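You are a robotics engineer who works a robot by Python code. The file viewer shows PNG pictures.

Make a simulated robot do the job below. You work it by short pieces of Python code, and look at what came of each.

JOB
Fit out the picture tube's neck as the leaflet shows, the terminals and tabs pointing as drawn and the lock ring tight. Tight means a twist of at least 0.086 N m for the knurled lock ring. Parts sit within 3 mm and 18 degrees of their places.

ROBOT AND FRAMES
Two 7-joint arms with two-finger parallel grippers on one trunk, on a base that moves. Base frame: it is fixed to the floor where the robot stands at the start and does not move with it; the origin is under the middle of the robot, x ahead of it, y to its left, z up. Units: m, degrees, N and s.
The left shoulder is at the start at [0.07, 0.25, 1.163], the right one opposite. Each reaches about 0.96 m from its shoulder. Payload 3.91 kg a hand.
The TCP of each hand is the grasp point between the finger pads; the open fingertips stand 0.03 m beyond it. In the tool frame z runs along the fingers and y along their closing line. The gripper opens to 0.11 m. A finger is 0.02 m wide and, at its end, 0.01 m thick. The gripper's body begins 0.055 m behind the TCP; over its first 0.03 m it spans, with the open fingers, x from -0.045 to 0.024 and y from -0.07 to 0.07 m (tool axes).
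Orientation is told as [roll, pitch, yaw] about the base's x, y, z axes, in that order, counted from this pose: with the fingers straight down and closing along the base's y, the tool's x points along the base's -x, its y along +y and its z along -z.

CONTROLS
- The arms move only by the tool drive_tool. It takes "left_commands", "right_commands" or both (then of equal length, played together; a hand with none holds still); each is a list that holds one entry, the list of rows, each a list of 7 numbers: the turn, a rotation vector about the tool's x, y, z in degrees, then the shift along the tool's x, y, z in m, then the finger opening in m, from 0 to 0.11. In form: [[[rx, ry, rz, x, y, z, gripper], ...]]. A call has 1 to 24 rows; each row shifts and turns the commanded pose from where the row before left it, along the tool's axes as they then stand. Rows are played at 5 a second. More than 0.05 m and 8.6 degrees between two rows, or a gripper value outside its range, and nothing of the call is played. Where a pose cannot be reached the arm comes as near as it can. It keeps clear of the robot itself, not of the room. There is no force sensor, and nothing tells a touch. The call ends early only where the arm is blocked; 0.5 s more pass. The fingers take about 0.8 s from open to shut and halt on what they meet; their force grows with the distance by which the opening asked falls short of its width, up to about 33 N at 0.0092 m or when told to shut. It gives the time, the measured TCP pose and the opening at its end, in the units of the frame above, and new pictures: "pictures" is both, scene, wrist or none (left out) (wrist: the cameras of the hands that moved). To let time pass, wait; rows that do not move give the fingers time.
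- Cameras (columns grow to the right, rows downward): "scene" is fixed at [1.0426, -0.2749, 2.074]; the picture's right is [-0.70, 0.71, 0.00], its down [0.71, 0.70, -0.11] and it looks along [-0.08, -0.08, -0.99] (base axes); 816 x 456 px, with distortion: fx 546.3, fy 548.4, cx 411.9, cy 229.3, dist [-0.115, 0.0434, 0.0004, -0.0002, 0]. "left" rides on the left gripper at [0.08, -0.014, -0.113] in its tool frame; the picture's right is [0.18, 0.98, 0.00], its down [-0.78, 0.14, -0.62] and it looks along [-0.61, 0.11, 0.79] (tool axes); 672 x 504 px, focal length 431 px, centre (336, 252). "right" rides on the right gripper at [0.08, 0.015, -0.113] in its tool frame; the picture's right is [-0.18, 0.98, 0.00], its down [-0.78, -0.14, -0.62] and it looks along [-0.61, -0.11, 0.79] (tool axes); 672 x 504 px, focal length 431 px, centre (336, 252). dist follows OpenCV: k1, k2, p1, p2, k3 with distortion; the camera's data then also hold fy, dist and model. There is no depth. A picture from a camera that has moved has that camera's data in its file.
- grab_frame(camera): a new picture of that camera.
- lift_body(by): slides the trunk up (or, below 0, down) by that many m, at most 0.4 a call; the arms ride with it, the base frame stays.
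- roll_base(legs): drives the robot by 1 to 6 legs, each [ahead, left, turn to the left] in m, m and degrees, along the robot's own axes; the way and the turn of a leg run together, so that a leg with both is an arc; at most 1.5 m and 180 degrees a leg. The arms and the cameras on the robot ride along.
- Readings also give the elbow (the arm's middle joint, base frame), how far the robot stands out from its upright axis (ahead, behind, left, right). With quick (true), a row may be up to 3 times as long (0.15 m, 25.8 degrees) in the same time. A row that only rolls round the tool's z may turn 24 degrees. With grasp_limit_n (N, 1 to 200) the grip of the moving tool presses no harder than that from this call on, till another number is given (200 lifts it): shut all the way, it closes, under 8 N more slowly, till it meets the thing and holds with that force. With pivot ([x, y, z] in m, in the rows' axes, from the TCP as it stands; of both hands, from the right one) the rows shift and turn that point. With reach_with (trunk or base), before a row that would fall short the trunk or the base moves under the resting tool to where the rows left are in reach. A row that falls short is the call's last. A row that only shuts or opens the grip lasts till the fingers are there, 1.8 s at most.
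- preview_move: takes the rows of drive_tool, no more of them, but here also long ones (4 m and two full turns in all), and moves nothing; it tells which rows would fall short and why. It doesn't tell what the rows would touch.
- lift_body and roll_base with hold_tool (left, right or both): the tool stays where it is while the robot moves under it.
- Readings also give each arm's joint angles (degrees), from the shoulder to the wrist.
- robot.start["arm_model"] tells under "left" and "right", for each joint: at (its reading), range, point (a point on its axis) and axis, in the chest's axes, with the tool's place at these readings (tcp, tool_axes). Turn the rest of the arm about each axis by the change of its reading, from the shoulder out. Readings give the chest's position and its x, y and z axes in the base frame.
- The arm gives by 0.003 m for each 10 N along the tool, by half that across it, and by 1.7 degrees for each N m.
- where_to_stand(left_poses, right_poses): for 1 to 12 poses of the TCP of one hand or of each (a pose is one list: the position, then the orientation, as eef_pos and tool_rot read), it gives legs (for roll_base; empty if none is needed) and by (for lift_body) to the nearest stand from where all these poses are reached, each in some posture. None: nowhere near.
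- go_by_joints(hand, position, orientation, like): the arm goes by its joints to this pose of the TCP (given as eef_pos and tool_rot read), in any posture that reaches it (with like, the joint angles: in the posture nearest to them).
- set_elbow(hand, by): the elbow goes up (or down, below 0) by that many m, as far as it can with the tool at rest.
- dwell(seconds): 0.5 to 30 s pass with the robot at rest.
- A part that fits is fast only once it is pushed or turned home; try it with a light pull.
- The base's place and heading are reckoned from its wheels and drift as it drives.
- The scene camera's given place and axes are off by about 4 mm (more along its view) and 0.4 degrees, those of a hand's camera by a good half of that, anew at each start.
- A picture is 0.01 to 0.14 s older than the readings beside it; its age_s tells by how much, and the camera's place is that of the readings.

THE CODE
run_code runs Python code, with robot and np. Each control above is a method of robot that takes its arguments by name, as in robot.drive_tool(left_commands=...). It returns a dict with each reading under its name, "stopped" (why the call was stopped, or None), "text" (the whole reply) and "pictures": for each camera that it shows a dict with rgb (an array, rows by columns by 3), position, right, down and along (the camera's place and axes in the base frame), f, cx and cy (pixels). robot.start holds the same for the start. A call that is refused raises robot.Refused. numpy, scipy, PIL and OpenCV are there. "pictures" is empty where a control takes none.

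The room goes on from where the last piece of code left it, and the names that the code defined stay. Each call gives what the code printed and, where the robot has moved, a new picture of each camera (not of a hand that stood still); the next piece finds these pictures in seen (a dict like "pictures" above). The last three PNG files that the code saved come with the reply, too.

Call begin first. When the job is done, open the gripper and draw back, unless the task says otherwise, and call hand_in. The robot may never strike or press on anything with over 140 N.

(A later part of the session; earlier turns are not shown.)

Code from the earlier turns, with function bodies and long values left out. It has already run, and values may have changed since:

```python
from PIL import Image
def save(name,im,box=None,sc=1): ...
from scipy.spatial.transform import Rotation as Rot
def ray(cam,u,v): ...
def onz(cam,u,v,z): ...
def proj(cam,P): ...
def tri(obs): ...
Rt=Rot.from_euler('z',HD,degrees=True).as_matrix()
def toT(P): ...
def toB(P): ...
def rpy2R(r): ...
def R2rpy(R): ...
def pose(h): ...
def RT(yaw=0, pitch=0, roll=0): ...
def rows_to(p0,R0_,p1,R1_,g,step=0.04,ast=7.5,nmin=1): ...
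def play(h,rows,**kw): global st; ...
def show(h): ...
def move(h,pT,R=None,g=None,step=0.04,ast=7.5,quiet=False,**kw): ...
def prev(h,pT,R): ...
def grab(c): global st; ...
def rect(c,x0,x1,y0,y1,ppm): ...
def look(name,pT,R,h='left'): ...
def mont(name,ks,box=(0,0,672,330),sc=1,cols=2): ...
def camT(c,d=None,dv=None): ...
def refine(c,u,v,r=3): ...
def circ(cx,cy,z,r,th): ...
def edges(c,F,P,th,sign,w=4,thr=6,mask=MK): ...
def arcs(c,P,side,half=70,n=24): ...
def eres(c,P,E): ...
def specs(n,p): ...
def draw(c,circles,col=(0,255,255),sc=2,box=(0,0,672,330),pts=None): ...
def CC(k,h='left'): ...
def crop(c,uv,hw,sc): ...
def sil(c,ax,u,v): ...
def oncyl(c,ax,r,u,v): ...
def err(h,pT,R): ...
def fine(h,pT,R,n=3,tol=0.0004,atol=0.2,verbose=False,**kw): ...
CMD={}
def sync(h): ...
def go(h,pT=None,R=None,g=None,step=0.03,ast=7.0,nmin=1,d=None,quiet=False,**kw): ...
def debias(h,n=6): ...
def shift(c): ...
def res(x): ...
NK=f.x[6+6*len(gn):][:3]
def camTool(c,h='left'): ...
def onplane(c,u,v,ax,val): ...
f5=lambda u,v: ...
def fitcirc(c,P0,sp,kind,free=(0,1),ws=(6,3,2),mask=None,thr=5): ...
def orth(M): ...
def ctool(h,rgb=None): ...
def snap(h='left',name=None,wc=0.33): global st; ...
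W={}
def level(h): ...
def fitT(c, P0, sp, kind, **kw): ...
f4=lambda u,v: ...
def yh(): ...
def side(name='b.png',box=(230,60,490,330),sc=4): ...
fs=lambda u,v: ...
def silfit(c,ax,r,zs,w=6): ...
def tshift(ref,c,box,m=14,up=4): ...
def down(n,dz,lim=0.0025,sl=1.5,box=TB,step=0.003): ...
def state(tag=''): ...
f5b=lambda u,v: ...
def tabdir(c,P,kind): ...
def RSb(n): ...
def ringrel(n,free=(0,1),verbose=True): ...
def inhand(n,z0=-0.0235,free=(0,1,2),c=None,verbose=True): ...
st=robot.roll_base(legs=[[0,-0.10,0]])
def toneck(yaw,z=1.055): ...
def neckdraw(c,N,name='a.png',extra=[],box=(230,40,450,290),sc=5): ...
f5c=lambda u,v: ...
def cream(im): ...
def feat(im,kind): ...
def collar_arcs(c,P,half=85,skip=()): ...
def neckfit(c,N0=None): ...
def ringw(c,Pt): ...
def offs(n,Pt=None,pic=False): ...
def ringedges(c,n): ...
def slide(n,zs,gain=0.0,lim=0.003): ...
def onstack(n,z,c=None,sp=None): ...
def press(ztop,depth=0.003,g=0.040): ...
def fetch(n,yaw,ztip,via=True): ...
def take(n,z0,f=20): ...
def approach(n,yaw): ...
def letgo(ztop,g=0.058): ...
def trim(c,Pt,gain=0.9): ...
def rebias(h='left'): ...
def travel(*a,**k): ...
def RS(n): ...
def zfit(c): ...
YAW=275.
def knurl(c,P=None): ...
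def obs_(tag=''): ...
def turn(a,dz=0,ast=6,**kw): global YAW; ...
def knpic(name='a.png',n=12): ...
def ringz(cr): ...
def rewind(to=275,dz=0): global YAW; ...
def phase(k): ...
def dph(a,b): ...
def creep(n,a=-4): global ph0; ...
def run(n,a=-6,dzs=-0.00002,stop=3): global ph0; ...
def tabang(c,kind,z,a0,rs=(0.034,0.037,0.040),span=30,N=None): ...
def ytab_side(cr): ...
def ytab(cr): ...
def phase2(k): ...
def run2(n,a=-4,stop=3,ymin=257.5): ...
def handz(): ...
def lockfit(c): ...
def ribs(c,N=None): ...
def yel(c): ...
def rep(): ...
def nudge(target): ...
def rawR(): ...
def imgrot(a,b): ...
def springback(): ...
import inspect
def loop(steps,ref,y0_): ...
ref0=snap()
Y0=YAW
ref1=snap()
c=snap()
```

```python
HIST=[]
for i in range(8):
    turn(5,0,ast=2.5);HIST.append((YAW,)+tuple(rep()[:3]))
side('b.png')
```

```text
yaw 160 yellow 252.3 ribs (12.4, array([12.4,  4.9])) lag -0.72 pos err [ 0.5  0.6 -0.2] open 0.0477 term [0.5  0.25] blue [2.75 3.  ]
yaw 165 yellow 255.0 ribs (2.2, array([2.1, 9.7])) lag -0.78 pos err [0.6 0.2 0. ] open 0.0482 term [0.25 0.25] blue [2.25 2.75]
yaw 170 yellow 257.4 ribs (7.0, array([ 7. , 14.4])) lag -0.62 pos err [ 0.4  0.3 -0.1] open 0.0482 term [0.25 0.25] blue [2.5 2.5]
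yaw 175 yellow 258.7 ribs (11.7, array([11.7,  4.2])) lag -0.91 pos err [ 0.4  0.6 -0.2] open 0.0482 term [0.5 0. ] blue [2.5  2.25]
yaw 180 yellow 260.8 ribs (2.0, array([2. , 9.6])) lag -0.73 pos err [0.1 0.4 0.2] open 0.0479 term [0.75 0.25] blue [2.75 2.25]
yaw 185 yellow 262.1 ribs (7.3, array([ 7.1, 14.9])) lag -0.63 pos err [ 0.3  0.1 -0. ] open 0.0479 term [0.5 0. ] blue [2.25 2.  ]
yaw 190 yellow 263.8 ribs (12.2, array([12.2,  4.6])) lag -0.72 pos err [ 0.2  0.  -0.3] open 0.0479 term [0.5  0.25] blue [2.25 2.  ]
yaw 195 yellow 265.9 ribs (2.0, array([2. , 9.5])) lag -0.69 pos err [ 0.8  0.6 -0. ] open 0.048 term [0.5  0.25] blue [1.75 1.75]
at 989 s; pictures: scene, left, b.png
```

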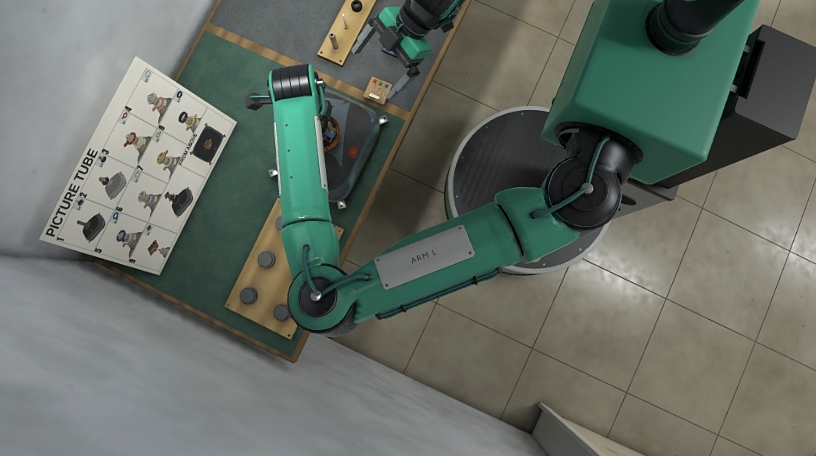

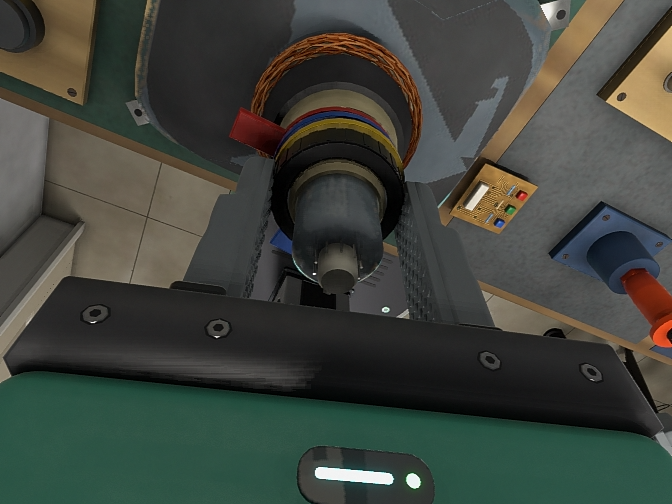

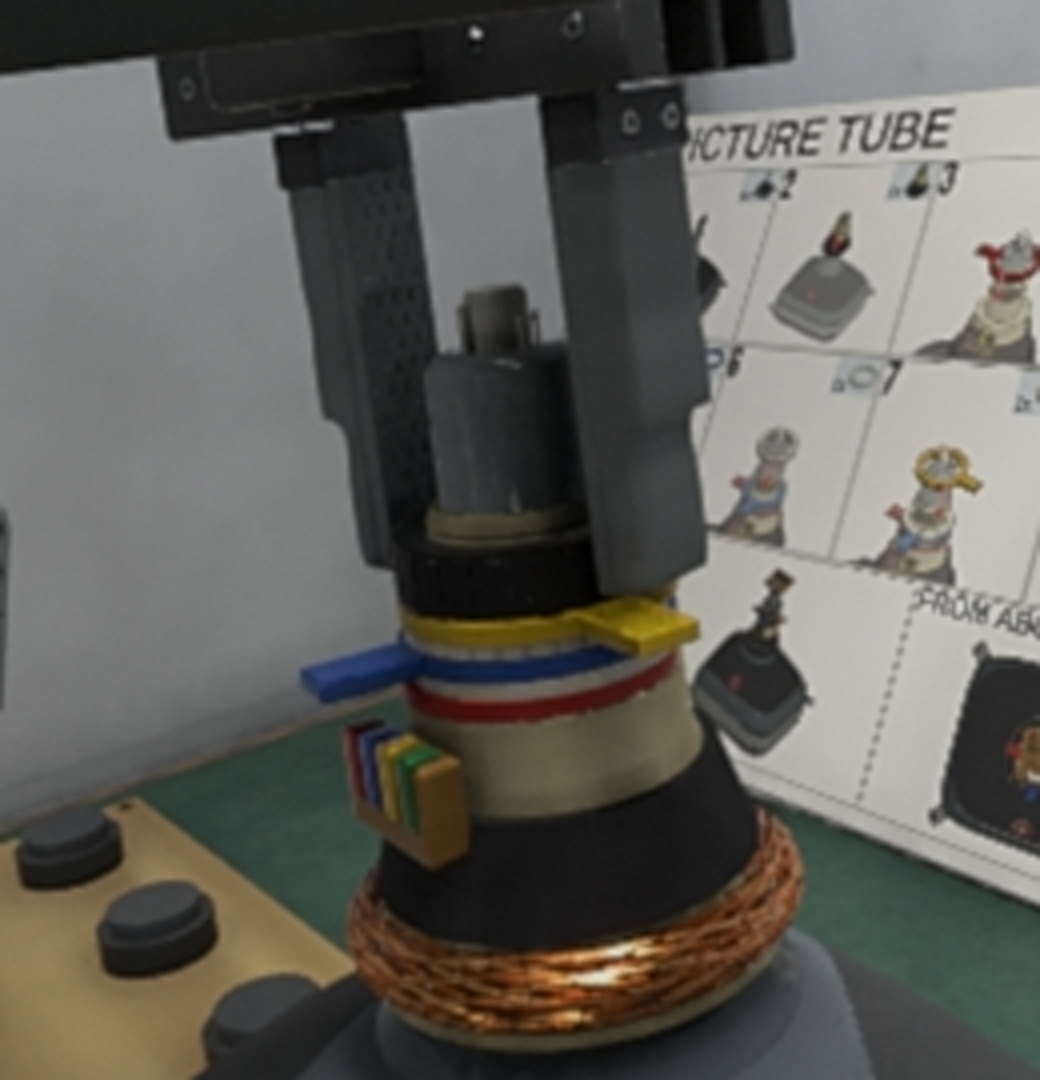

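```python
def lagnow():
    c=snap();return c,np.degrees(Rot.from_matrix(c['R']@CMD['left'][1].T@Rt).as_rotvec())[2]
go('left',g=0.060,quiet=True);go('left',nmin=3,quiet=True)
c,l=lagnow();print('released lag',l)
turn(125-YAW,0,ast=7)
c=snap('left','y125');print('yellow',yel(c),'ribs',ribs(c));save('a.png',c['rgb'],None,2)
FREE={}
for i in range(14):
    turn(-5,0,ast=2.5);c,l=lagnow();FREE[YAW]=(l,c);N=neckfit(c)[0]
    print(YAW,'lag %.2f'%l,'q7',st['left_joint angles'][6],'neck off',((N-c['tcp'])[:2]*1000).round(1),'err',((c['tcp']-CMD['left'][0])*1000).round(1),'elb',toT(st['left_elbow']).round(2))
save('c.png',c['rgb'],None,2)
```

```text
released lag -0.3179365352686318
yellow [267.  267.  266.8] ribs (3.2, array([ 3.4, 10.5]))
120.0 lag -0.37 q7 -2.3 neck off [ 0.9 -0.4] err [ 0.4 -0.4 -0.4] elb [0.71 0.95 1.26]
115.0 lag -0.47 q7 -7.5 neck off [ 1.  -0.5] err [0.2 0.2 0.1] elb [0.71 0.95 1.26]
110.0 lag -0.50 q7 -12.3 neck off [1.2 0.1] err [ 0.3 -0.2  0.2] elb [0.71 0.95 1.26]
105.0 lag -0.51 q7 -17.5 neck off [ 0.9 -0.4] err [ 0.5 -0.3 -0.8] elb [0.71 0.94 1.26]
100.0 lag -0.40 q7 -22.7 neck off [ 0.7 -0.2] err [ 0.9 -0.2  0. ] elb [0.71 0.95 1.26]
95.0 lag -0.39 q7 -27.6 neck off [ 0.7 -1.3] err [ 0.5  0.4 -0.5] elb [0.71 0.95 1.26]
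90.0 lag -0.39 q7 -32.7 neck off [ 1.4 -1.2] err [-0.3  0.3 -0.9] elb [0.71 0.95 1.26]
85.0 lag -0.38 q7 -37.5 neck off [ 1.4 -0.5] err [-0.3  0.3 -1.1] elb [0.71 0.95 1.26]
80.0 lag -0.57 q7 -42.3 neck off [ 0.5 -0.8] err [ 0.3 -0.  -0.7] elb [0.71 0.95 1.26]
75.0 lag -0.38 q7 -47.5 neck off [-0.1 -0.9] err [ 0.6  0.2 -0.5] elb [0.71 0.95 1.26]
70.0 lag -0.46 q7 -52.5 neck off [ 0.4 -0.5] err [ 0.5 -0.4 -0.7] elb [0.71 0.95 1.26]
65.0 lag -0.50 q7 -57.7 neck off [ 0.6 -1. ] err [ 0.1  0.5 -0.4] elb [0.71 0.94 1.26]
60.0 lag -0.49 q7 -62.5 neck off [-0.1  0.3] err [ 1.  -1.2 -0.7] elb [0.71 0.95 1.26]
55.0 lag -0.63 q7 -67.5 neck off [ 0.5 -0.6] err [ 0.3  0.2 -0.9] elb [0.71 0.94 1.26]
at 1014 s; pictures: scene, left, a.png, c.png
```

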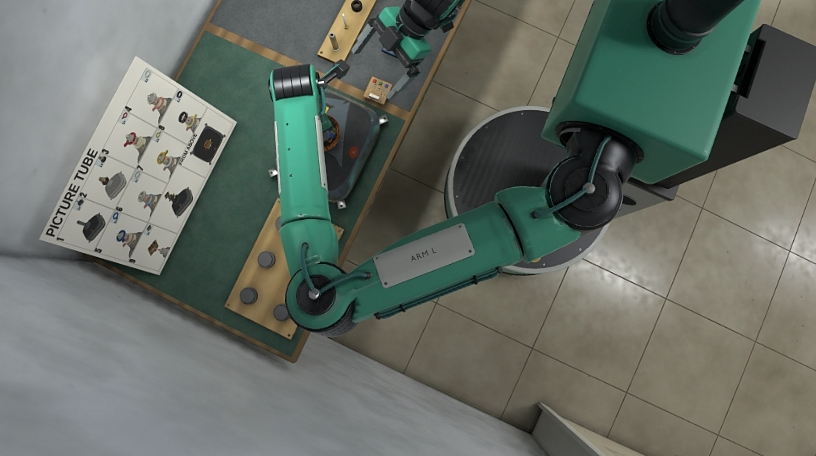

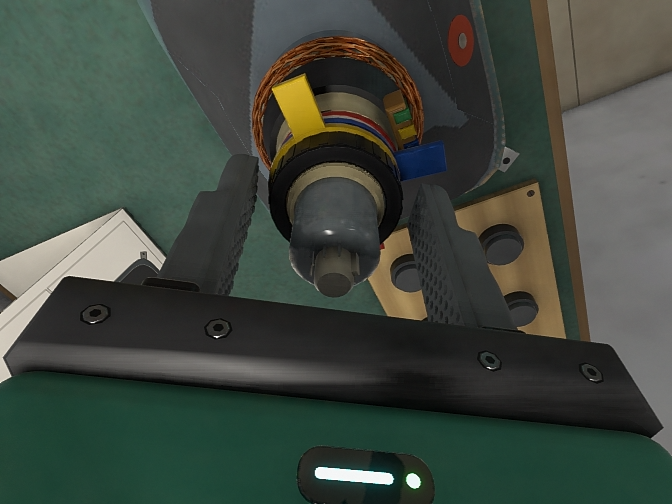

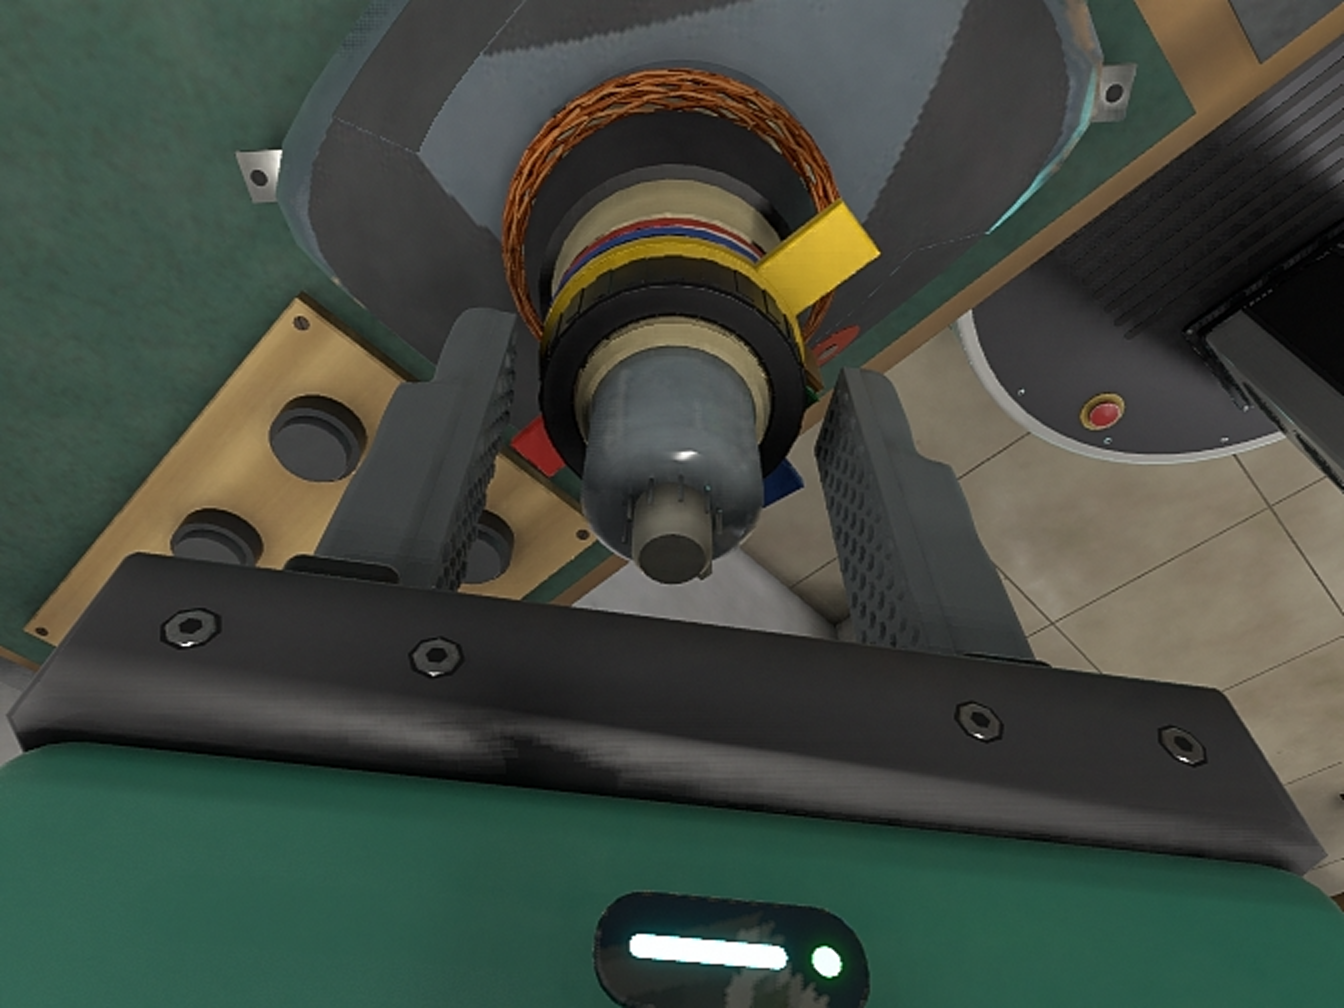

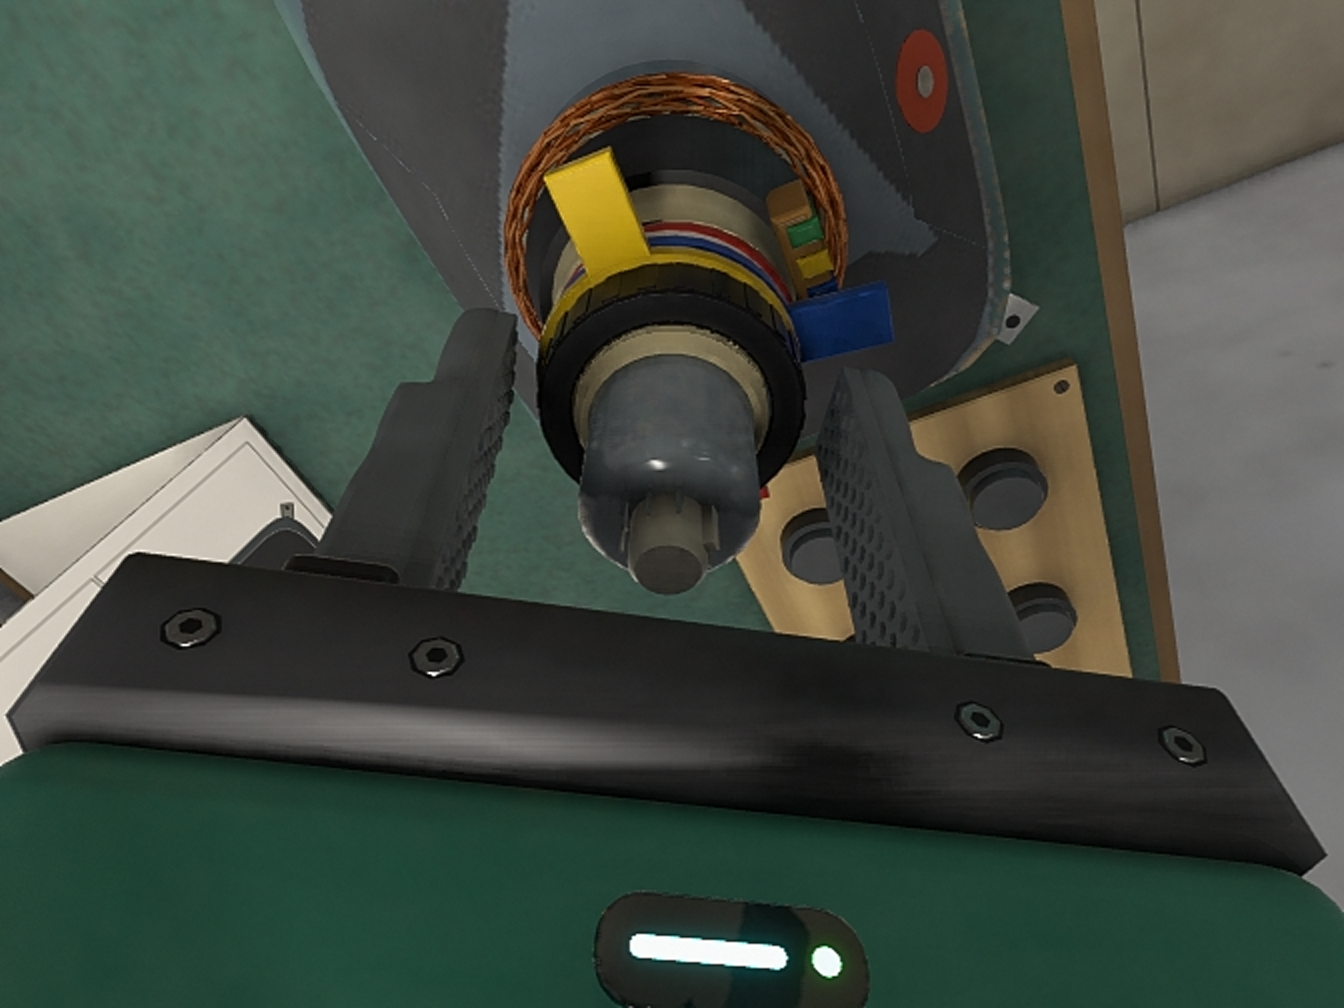

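```python
c=FREE[55.0][1]
for u,v in[(545,174),(611,150),(650,254),(591,282)]:
    p=onz(c,u/2,v/2,0.9607);d=p[:2]-NK;print(p,np.hypot(*d).round(4),np.degrees(np.arctan2(d[1],d[0]))%360)
turn(115-YAW,0,ast=7)
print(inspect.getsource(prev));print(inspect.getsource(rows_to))
show('right');print(st['right_joint angles'],robot.start['arm_model']['right'].keys() if isinstance(robot.start['arm_model']['right'],dict) else '')
print([ (j['range']) for j in robot.start['arm_model']['right']['joints']] if 'joints' in robot.start['arm_model']['right'] else robot.start['arm_model']['right'])
```

```text
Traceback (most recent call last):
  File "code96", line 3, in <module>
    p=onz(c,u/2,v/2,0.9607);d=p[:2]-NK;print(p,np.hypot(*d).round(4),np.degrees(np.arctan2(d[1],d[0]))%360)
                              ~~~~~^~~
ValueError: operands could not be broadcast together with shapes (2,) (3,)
at 1014 s; pictures: none, as the robot has not moved
```

```python
print(NK)
c=FREE[55.0][1]
for u,v in[(545,174),(611,150),(650,254),(591,282)]:
    p=onz(c,u/2,v/2,0.9607);d=p[:2]-NK[:2];print(p,np.hypot(*d).round(4),np.degrees(np.arctan2(d[1],d[0]))%360)
turn(115-YAW,0,ast=7)
show('right');print(st['right_joint angles'])
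print(robot.start['arm_model']['right'])
```

```text
[0.9261 0.6501 1.0147]
[0.9277 0.6061 0.9607] 0.044 272.10553815443865
[0.9161 0.6075 0.9607] 0.0438 256.70747341000873
[0.9181 0.6258 0.9607] 0.0255 251.7199229305629
[0.93   0.626  0.9607] 0.0244 279.1072504001605
right T [0.8416 0.503  1.0316] rpyT [ -0.2 -44.8  60.3] open 0.1097 elbT [0.723 0.043 1.036] q [47.9, 20.3, -66.7, 120.1, -141.7, 71.4, -155.8]
[47.9, 20.3, -66.7, 120.1, -141.7, 71.4, -155.8]
{'at': [39.72, 86.36, -10.62, 126.45, -74.14, 114.79, -138.46], 'range': [[-66.0, 170.0], [-23.0, 147.0], [-147.0, 147.0], [2.0, 144.0], [-164.0, 164.0], [-115.0, 115.0], [-172.0, 172.0]], 'point': [[0.0661, -0.1724, 0.0008], [0.0661, -0.248, 0.001], [0.071, -0.3678, -0.0047], [0.0998, -0.647, -0.008], [0.191, -0.5915, 0.047], [0.3613, -0.4398, 0.1531], [0.3616, -0.4399, 0.0981]], 'axis': [[0.0, -1.0, 0.0017], [-0.767, -0.0011, -0.6417], [0.0407, -0.9981, -0.047], [-0.488, -0.0609, 0.8707], [0.6771, 0.6031, 0.4217], [-0.6632, 0.7484, -0.0055], [0.0056, -0.0024, -1.0]], 'slides': [False, False, False, False, False, False, False], 'tcp': [0.3624, -0.4402, -0.0369], 'tool_axes': [[-1.0, -0.0001, -0.0056], [0.0, 1.0, -0.0024], [0.0056, -0.0024, -1.0]]}
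at 1017 s; pictures: scene, left
```

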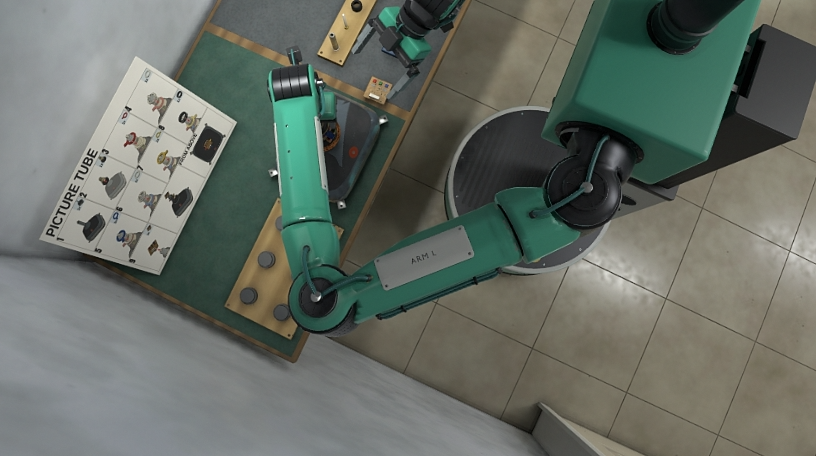

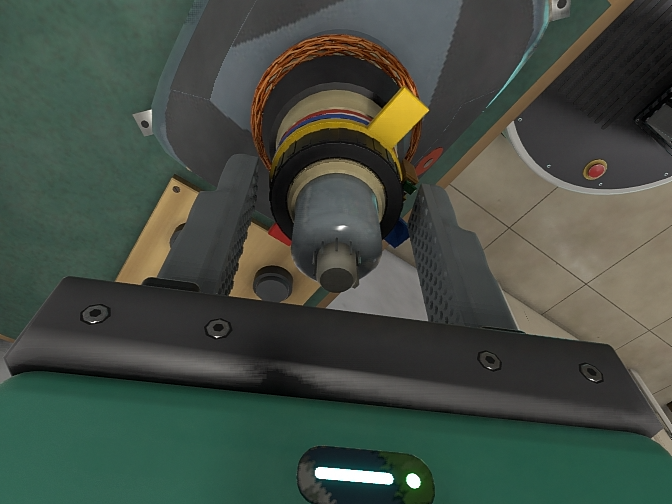

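```python
print(list(W.keys()))
prev('right',[0.9227,0.52,0.985],RT(88.5,-70))
prev('right',[0.9244,0.5859,0.969],RT(88.5,-70))
s0=robot.start['pictures']['scene']
save('a.png',s0['rgb'],(280,0,520,160),5)
```

```text
['yh', 'y2', 'r0', 'yk1', 'rd1', 'bk1', 'bkh', 'cur', 'y125']
every row is in reach
every row is in reach
at 1017 s; pictures: scene, a.png
```

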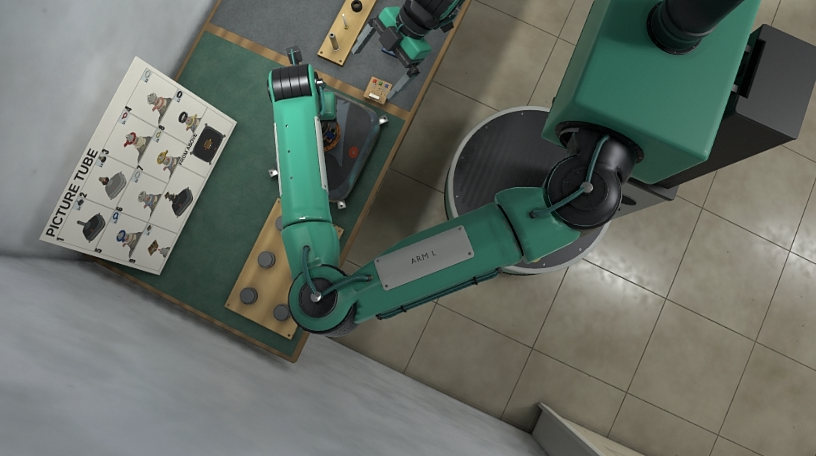

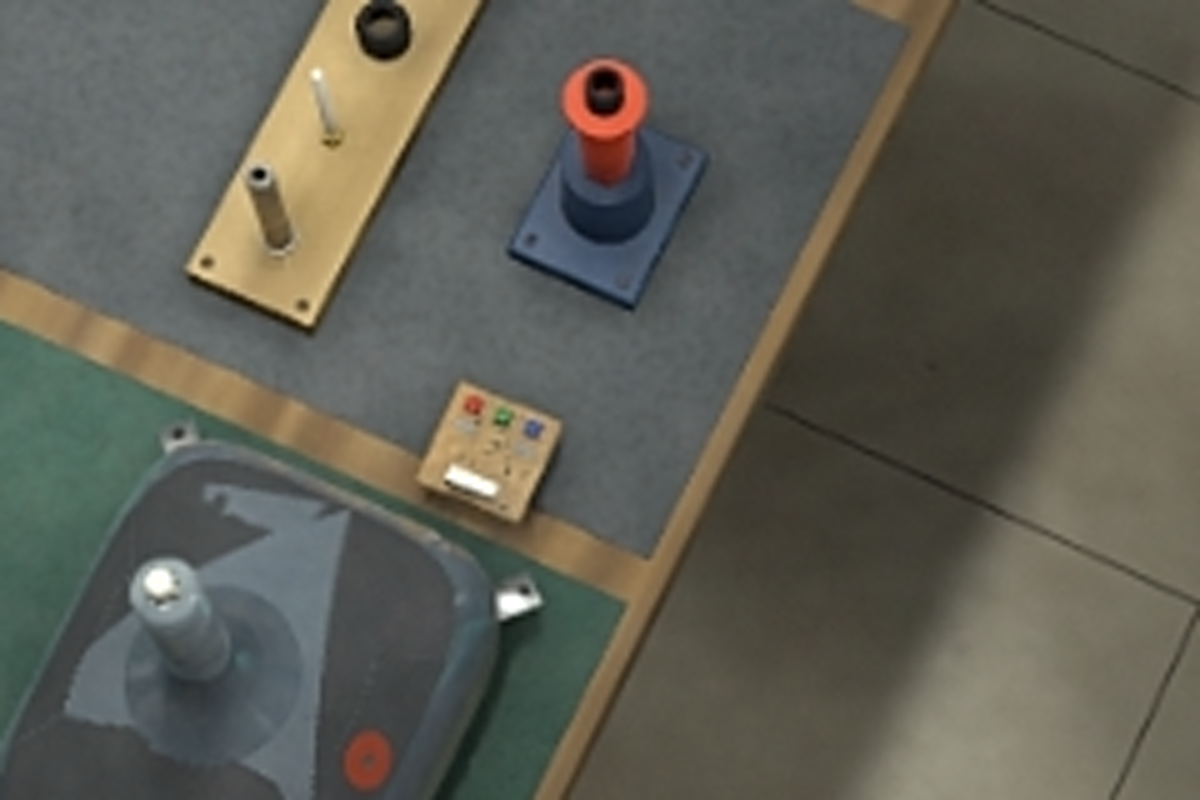

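```python
def vert(cam,b,t,z0):
    P=onz(cam,*b,z0);zs=np.arange(z0,1.1,0.002);uv=proj(cam,np.c_[np.full(len(zs),P[0]),np.full(len(zs),P[1]),zs]);k=np.argmin(np.hypot(*(uv-t).T))
    return toT(P),zs[k],np.hypot(*(uv[k]-t))
f_=lambda u,v:(280+u/5-0.4,v/5-0.4)
print('orange',vert(s0,f_(609,215),f_(605,82),0.770))
print('peg1',vert(s0,f_(280,245),f_(259,176),0.775))
print('peg2',vert(s0,f_(332,138),f_(317,75),0.775))
```

```text
orange (array([0.8913, 0.3414, 0.77  ]), np.float64(0.9080000000000001), np.float64(0.35420709964713426))
peg1 (array([1.0343, 0.4271, 0.775 ]), np.float64(0.8510000000000001), np.float64(0.11823997971550483))
peg2 (array([1.0359, 0.3641, 0.775 ]), np.float64(0.8390000000000001), np.float64(0.21520701259868122))
at 1017 s; pictures: none, as the robot has not moved
```

```python
sync('right')
RF=RT(88.5,-62)
go('right',[0.88,0.51,1.02],RT(75,-55),g=0.022,step=0.012,ast=3)
go('right',[0.9234,0.5476,0.985],RF,step=0.008,ast=2.5)
level('right');show('right')
c=snap();save('a.png',c['rgb'],None,2)
cr=snap('right');save('b.png',np.ascontiguousarray(cr['rgb'][::-1,::-1]),None,2)
```

```text
r cmd [0.88 0.51 1.02] err mm [ 0.8 -2.7 -0.8] deg [ 0.1 -0.1 -0.3] elb [ 0.75 -0.01  1.1 ] open 0.0217 q7 -171.8
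r cmd [0.9234 0.5476 0.985 ] err mm [ 0.5 -1.2 -1.6] deg [ 0.2  0.3 -0.4] elb [0.83 0.13 1.33] open 0.0217 q7 -153.2
right T [0.9248 0.5466 0.984 ] rpyT [ -0.8 -61.9  89.6] open 0.0217 elbT [0.827 0.123 1.33 ] q [101.2, 7.6, -136.5, 92.5, -113.6, -19.6, -151.8]
at 1022 s; pictures: scene, right, a.png, b.png
```

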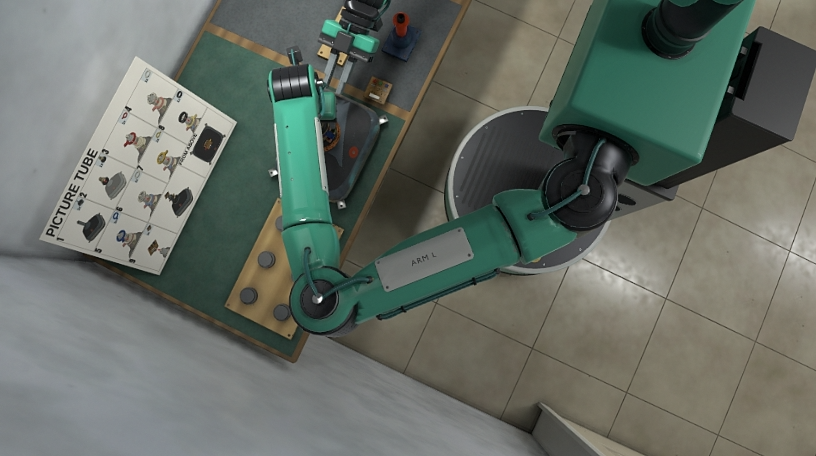

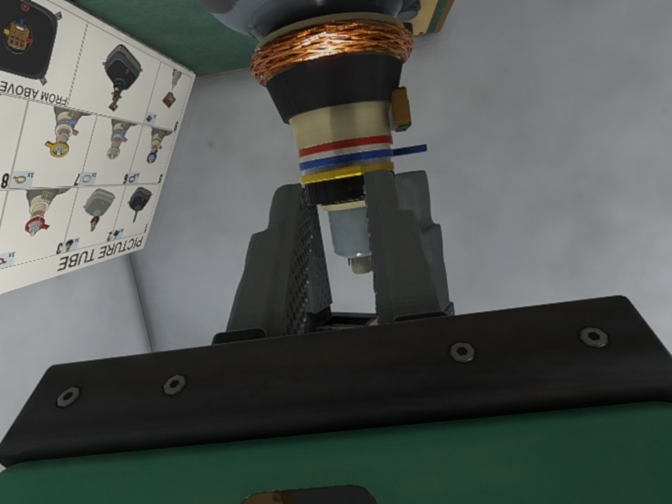

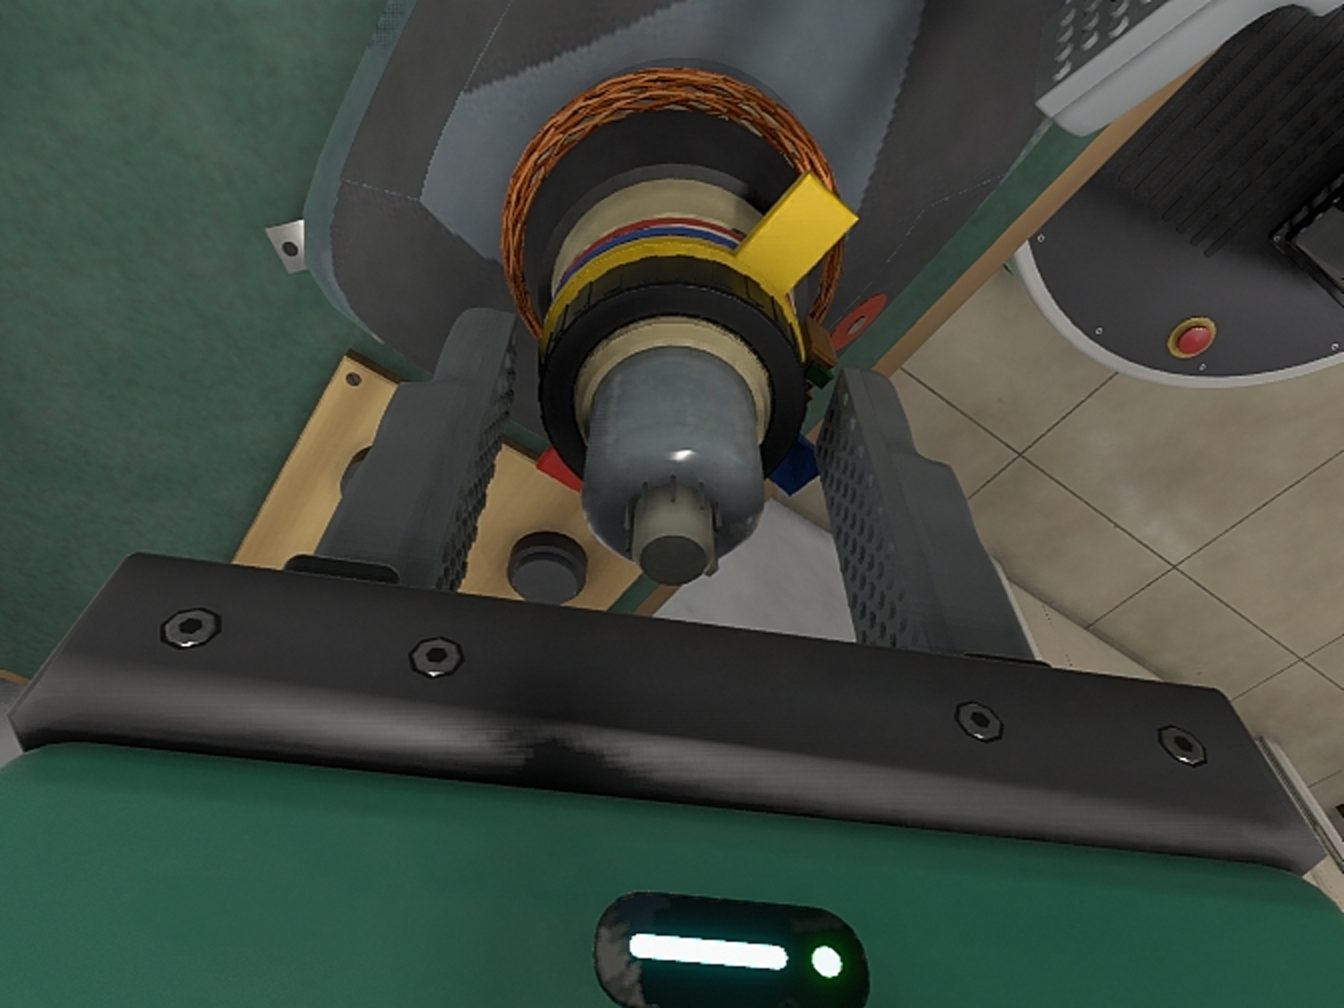

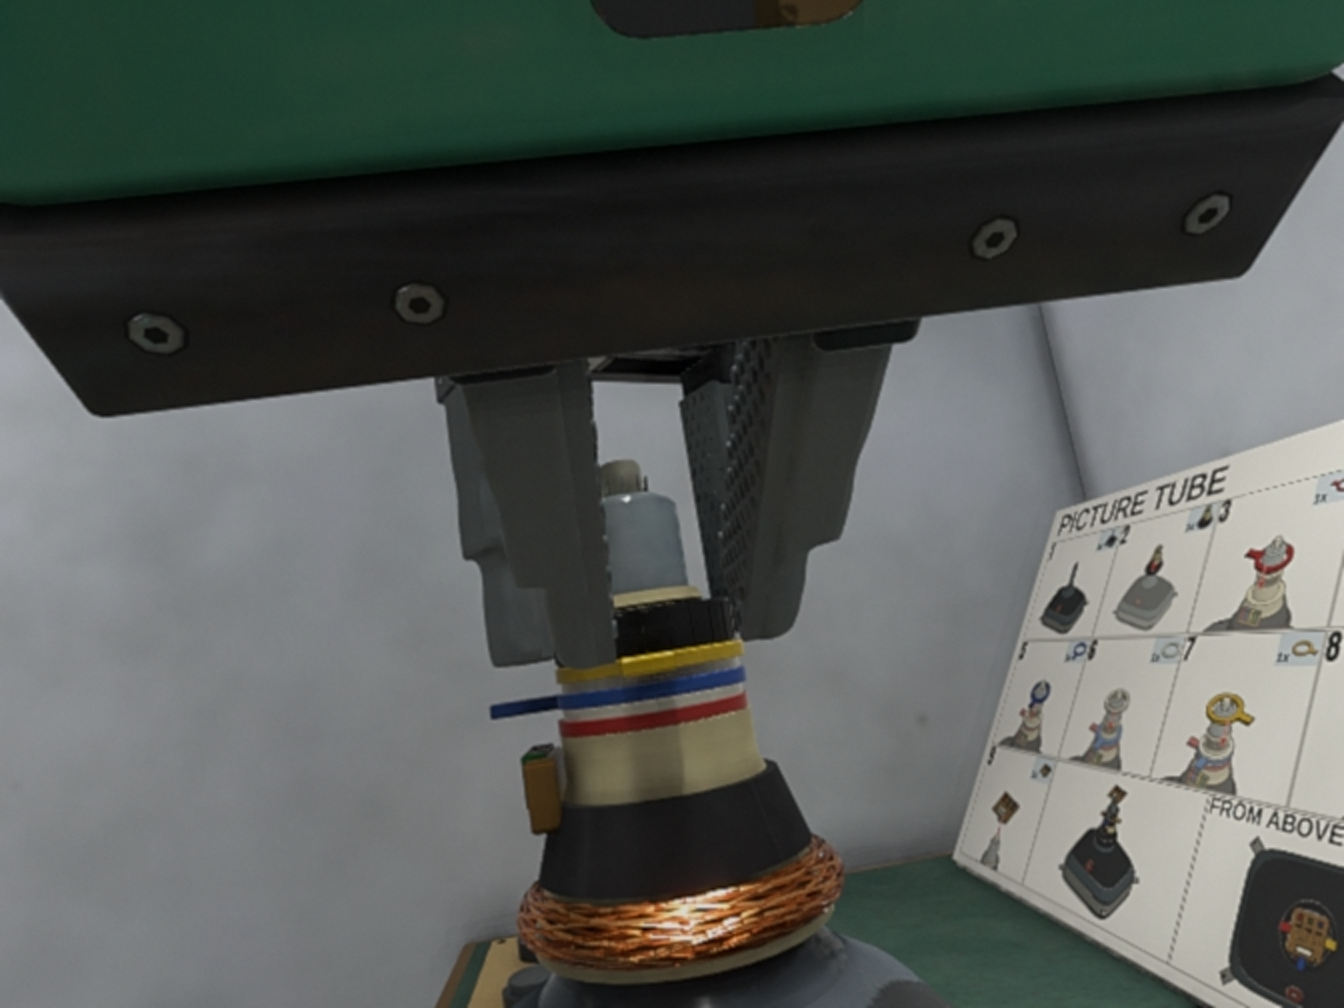

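```python
def rtips():
    cr=snap('right');o=st['right_opening']/2
    return np.array([cr['tcp']+cr['R']@[x,y,0.03] for y in(-o,o) for x in(-0.01,0.01)]),cr
def both():
    P,cr=rtips();c=snap();print(P.round(4))
    Image.fromarray(draw(c,[],sc=5,box=(330,10,560,210),pts=P)).save('a.png')
    save('b.png',np.ascontiguousarray(cr['rgb'][100:300,230:450][::-1,::-1]),None,5)
    return c,cr,P
go('right',[0.9230,0.5700,0.975],step=0.005)
c,cr,P=both()
```

```text
r cmd [0.923 0.57  0.975] err mm [ 1.2 -1.5 -2.7] deg [-0.1 -0.3  0.2] elb [0.83 0.13 1.3 ] open 0.0217 q7 -146.2
[[0.9352 0.5999 0.9681]
 [0.9351 0.5905 0.9504]
 [0.9135 0.6004 0.968 ]
 [0.9134 0.591  0.9503]]
at 1025 s; pictures: scene, right, a.png, b.png
```

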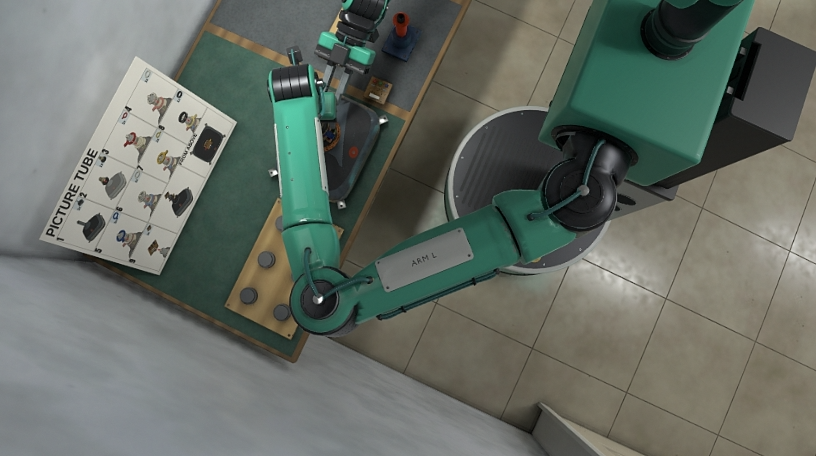

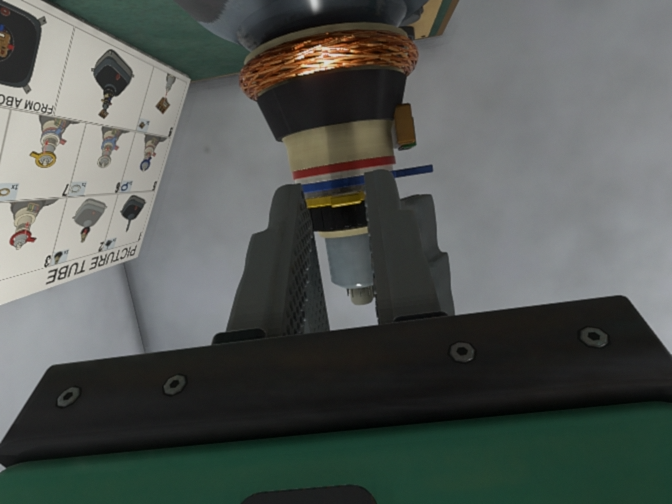

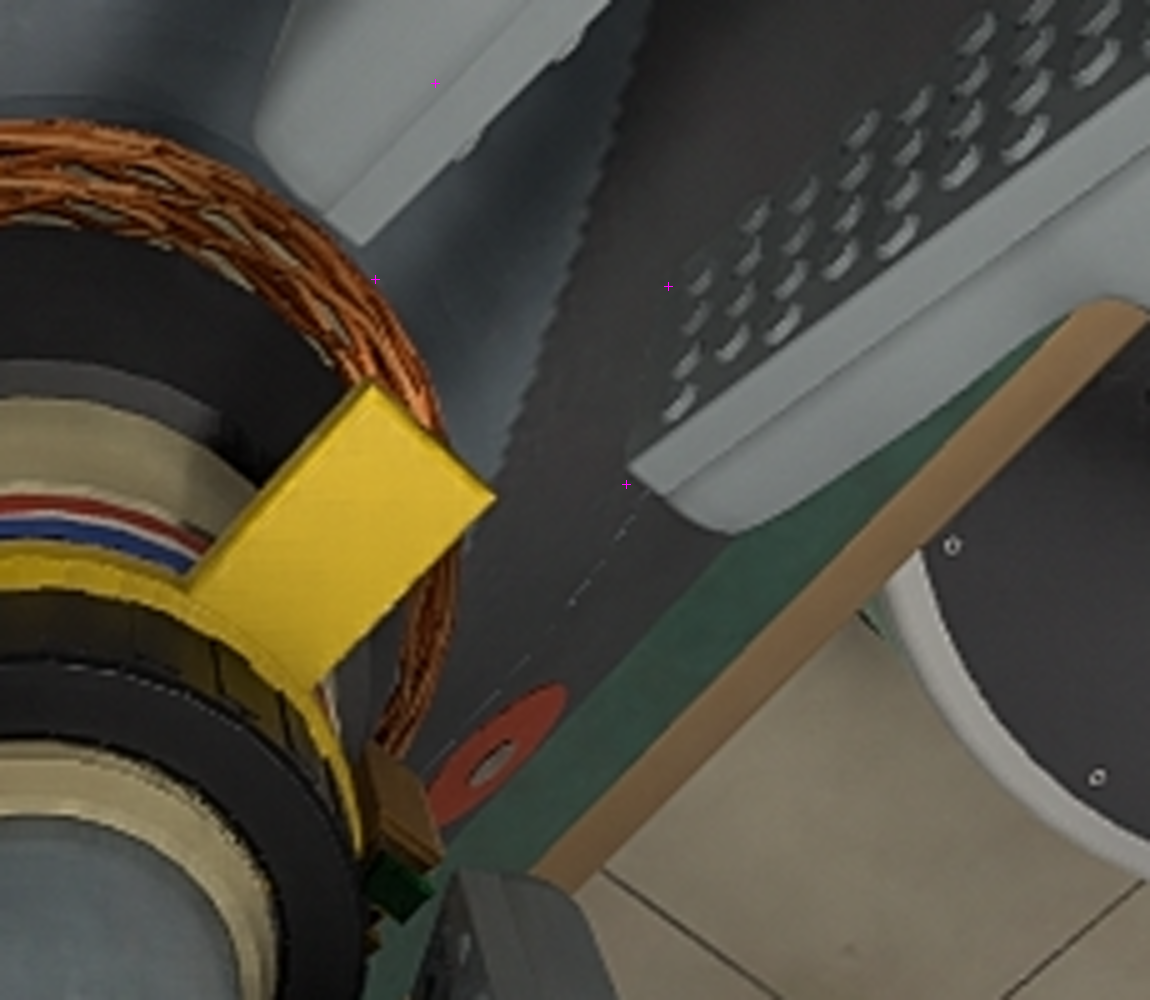

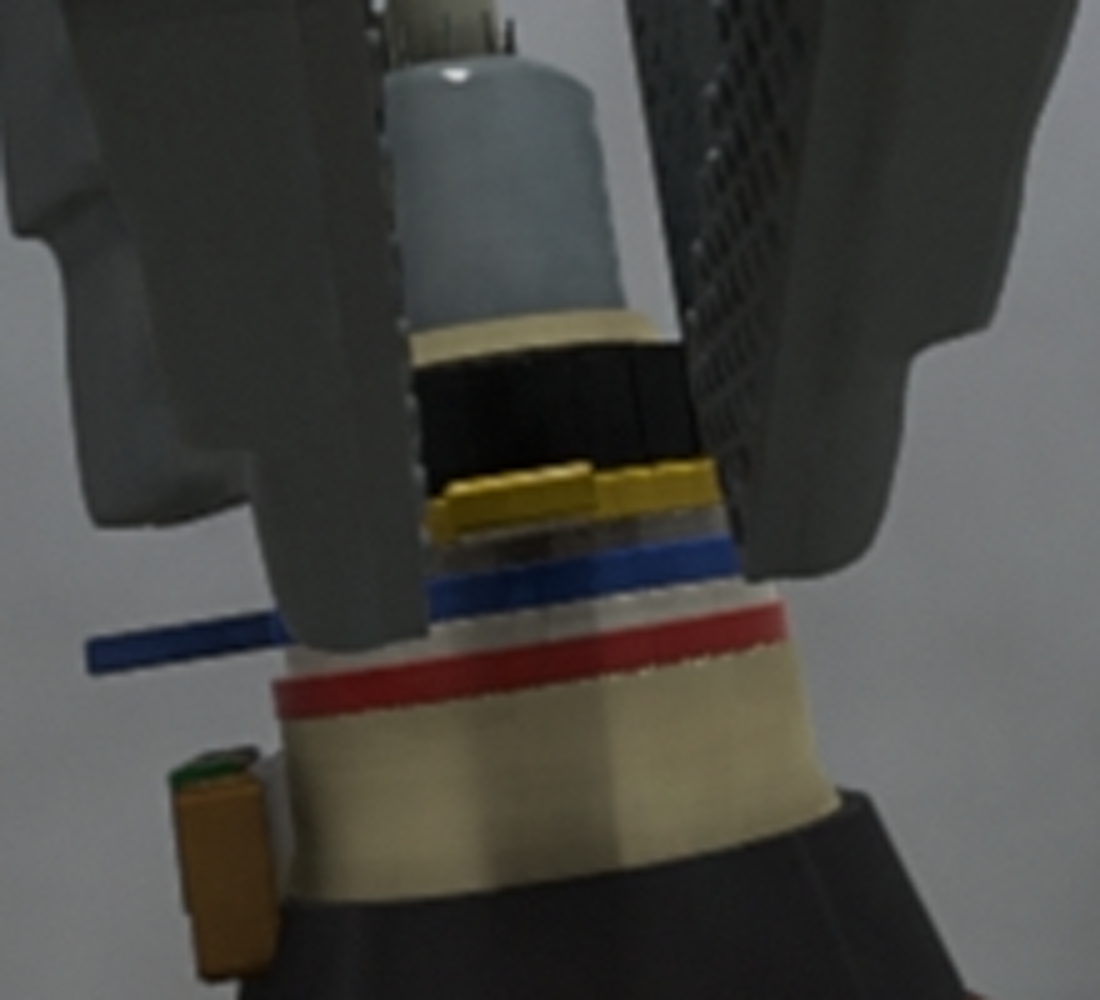

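```python
go('right',d=[0.0,0.019,0],step=0.003)
c,cr,P=both()
go('right',g=0.0145,grasp_limit_n=12);go('right',nmin=2)
c,cr,P=both()
```

```text
r cmd [0.923 0.589 0.975] err mm [ 0.7 -1.7 -0.9] deg [-0.1 -0.3  0.2] elb [0.84 0.14 1.3 ] open 0.0217 q7 -145.5
[[0.9347 0.6186 0.9688]
 [0.9346 0.6092 0.9511]
 [0.913  0.6191 0.9686]
 [0.9129 0.6096 0.951 ]]
r cmd [0.923 0.589 0.975] err mm [ 1.1 -1.5 -1.3] deg [-0.1 -0.3 -0. ] elb [0.83 0.14 1.3 ] open 0.0146 q7 -145.2
r cmd [0.923 0.589 0.975] err mm [ 1.  -1.4 -1.4] deg [-0.1 -0.3 -0. ] elb [0.83 0.14 1.3 ] open 0.0146 q7 -145.2
[[0.9315 0.6191 0.9685]
 [0.9314 0.6097 0.9509]
 [0.9169 0.6195 0.9685]
 [0.9168 0.61   0.9509]]
at 1030 s; pictures: scene, right, a.png, b.png
```

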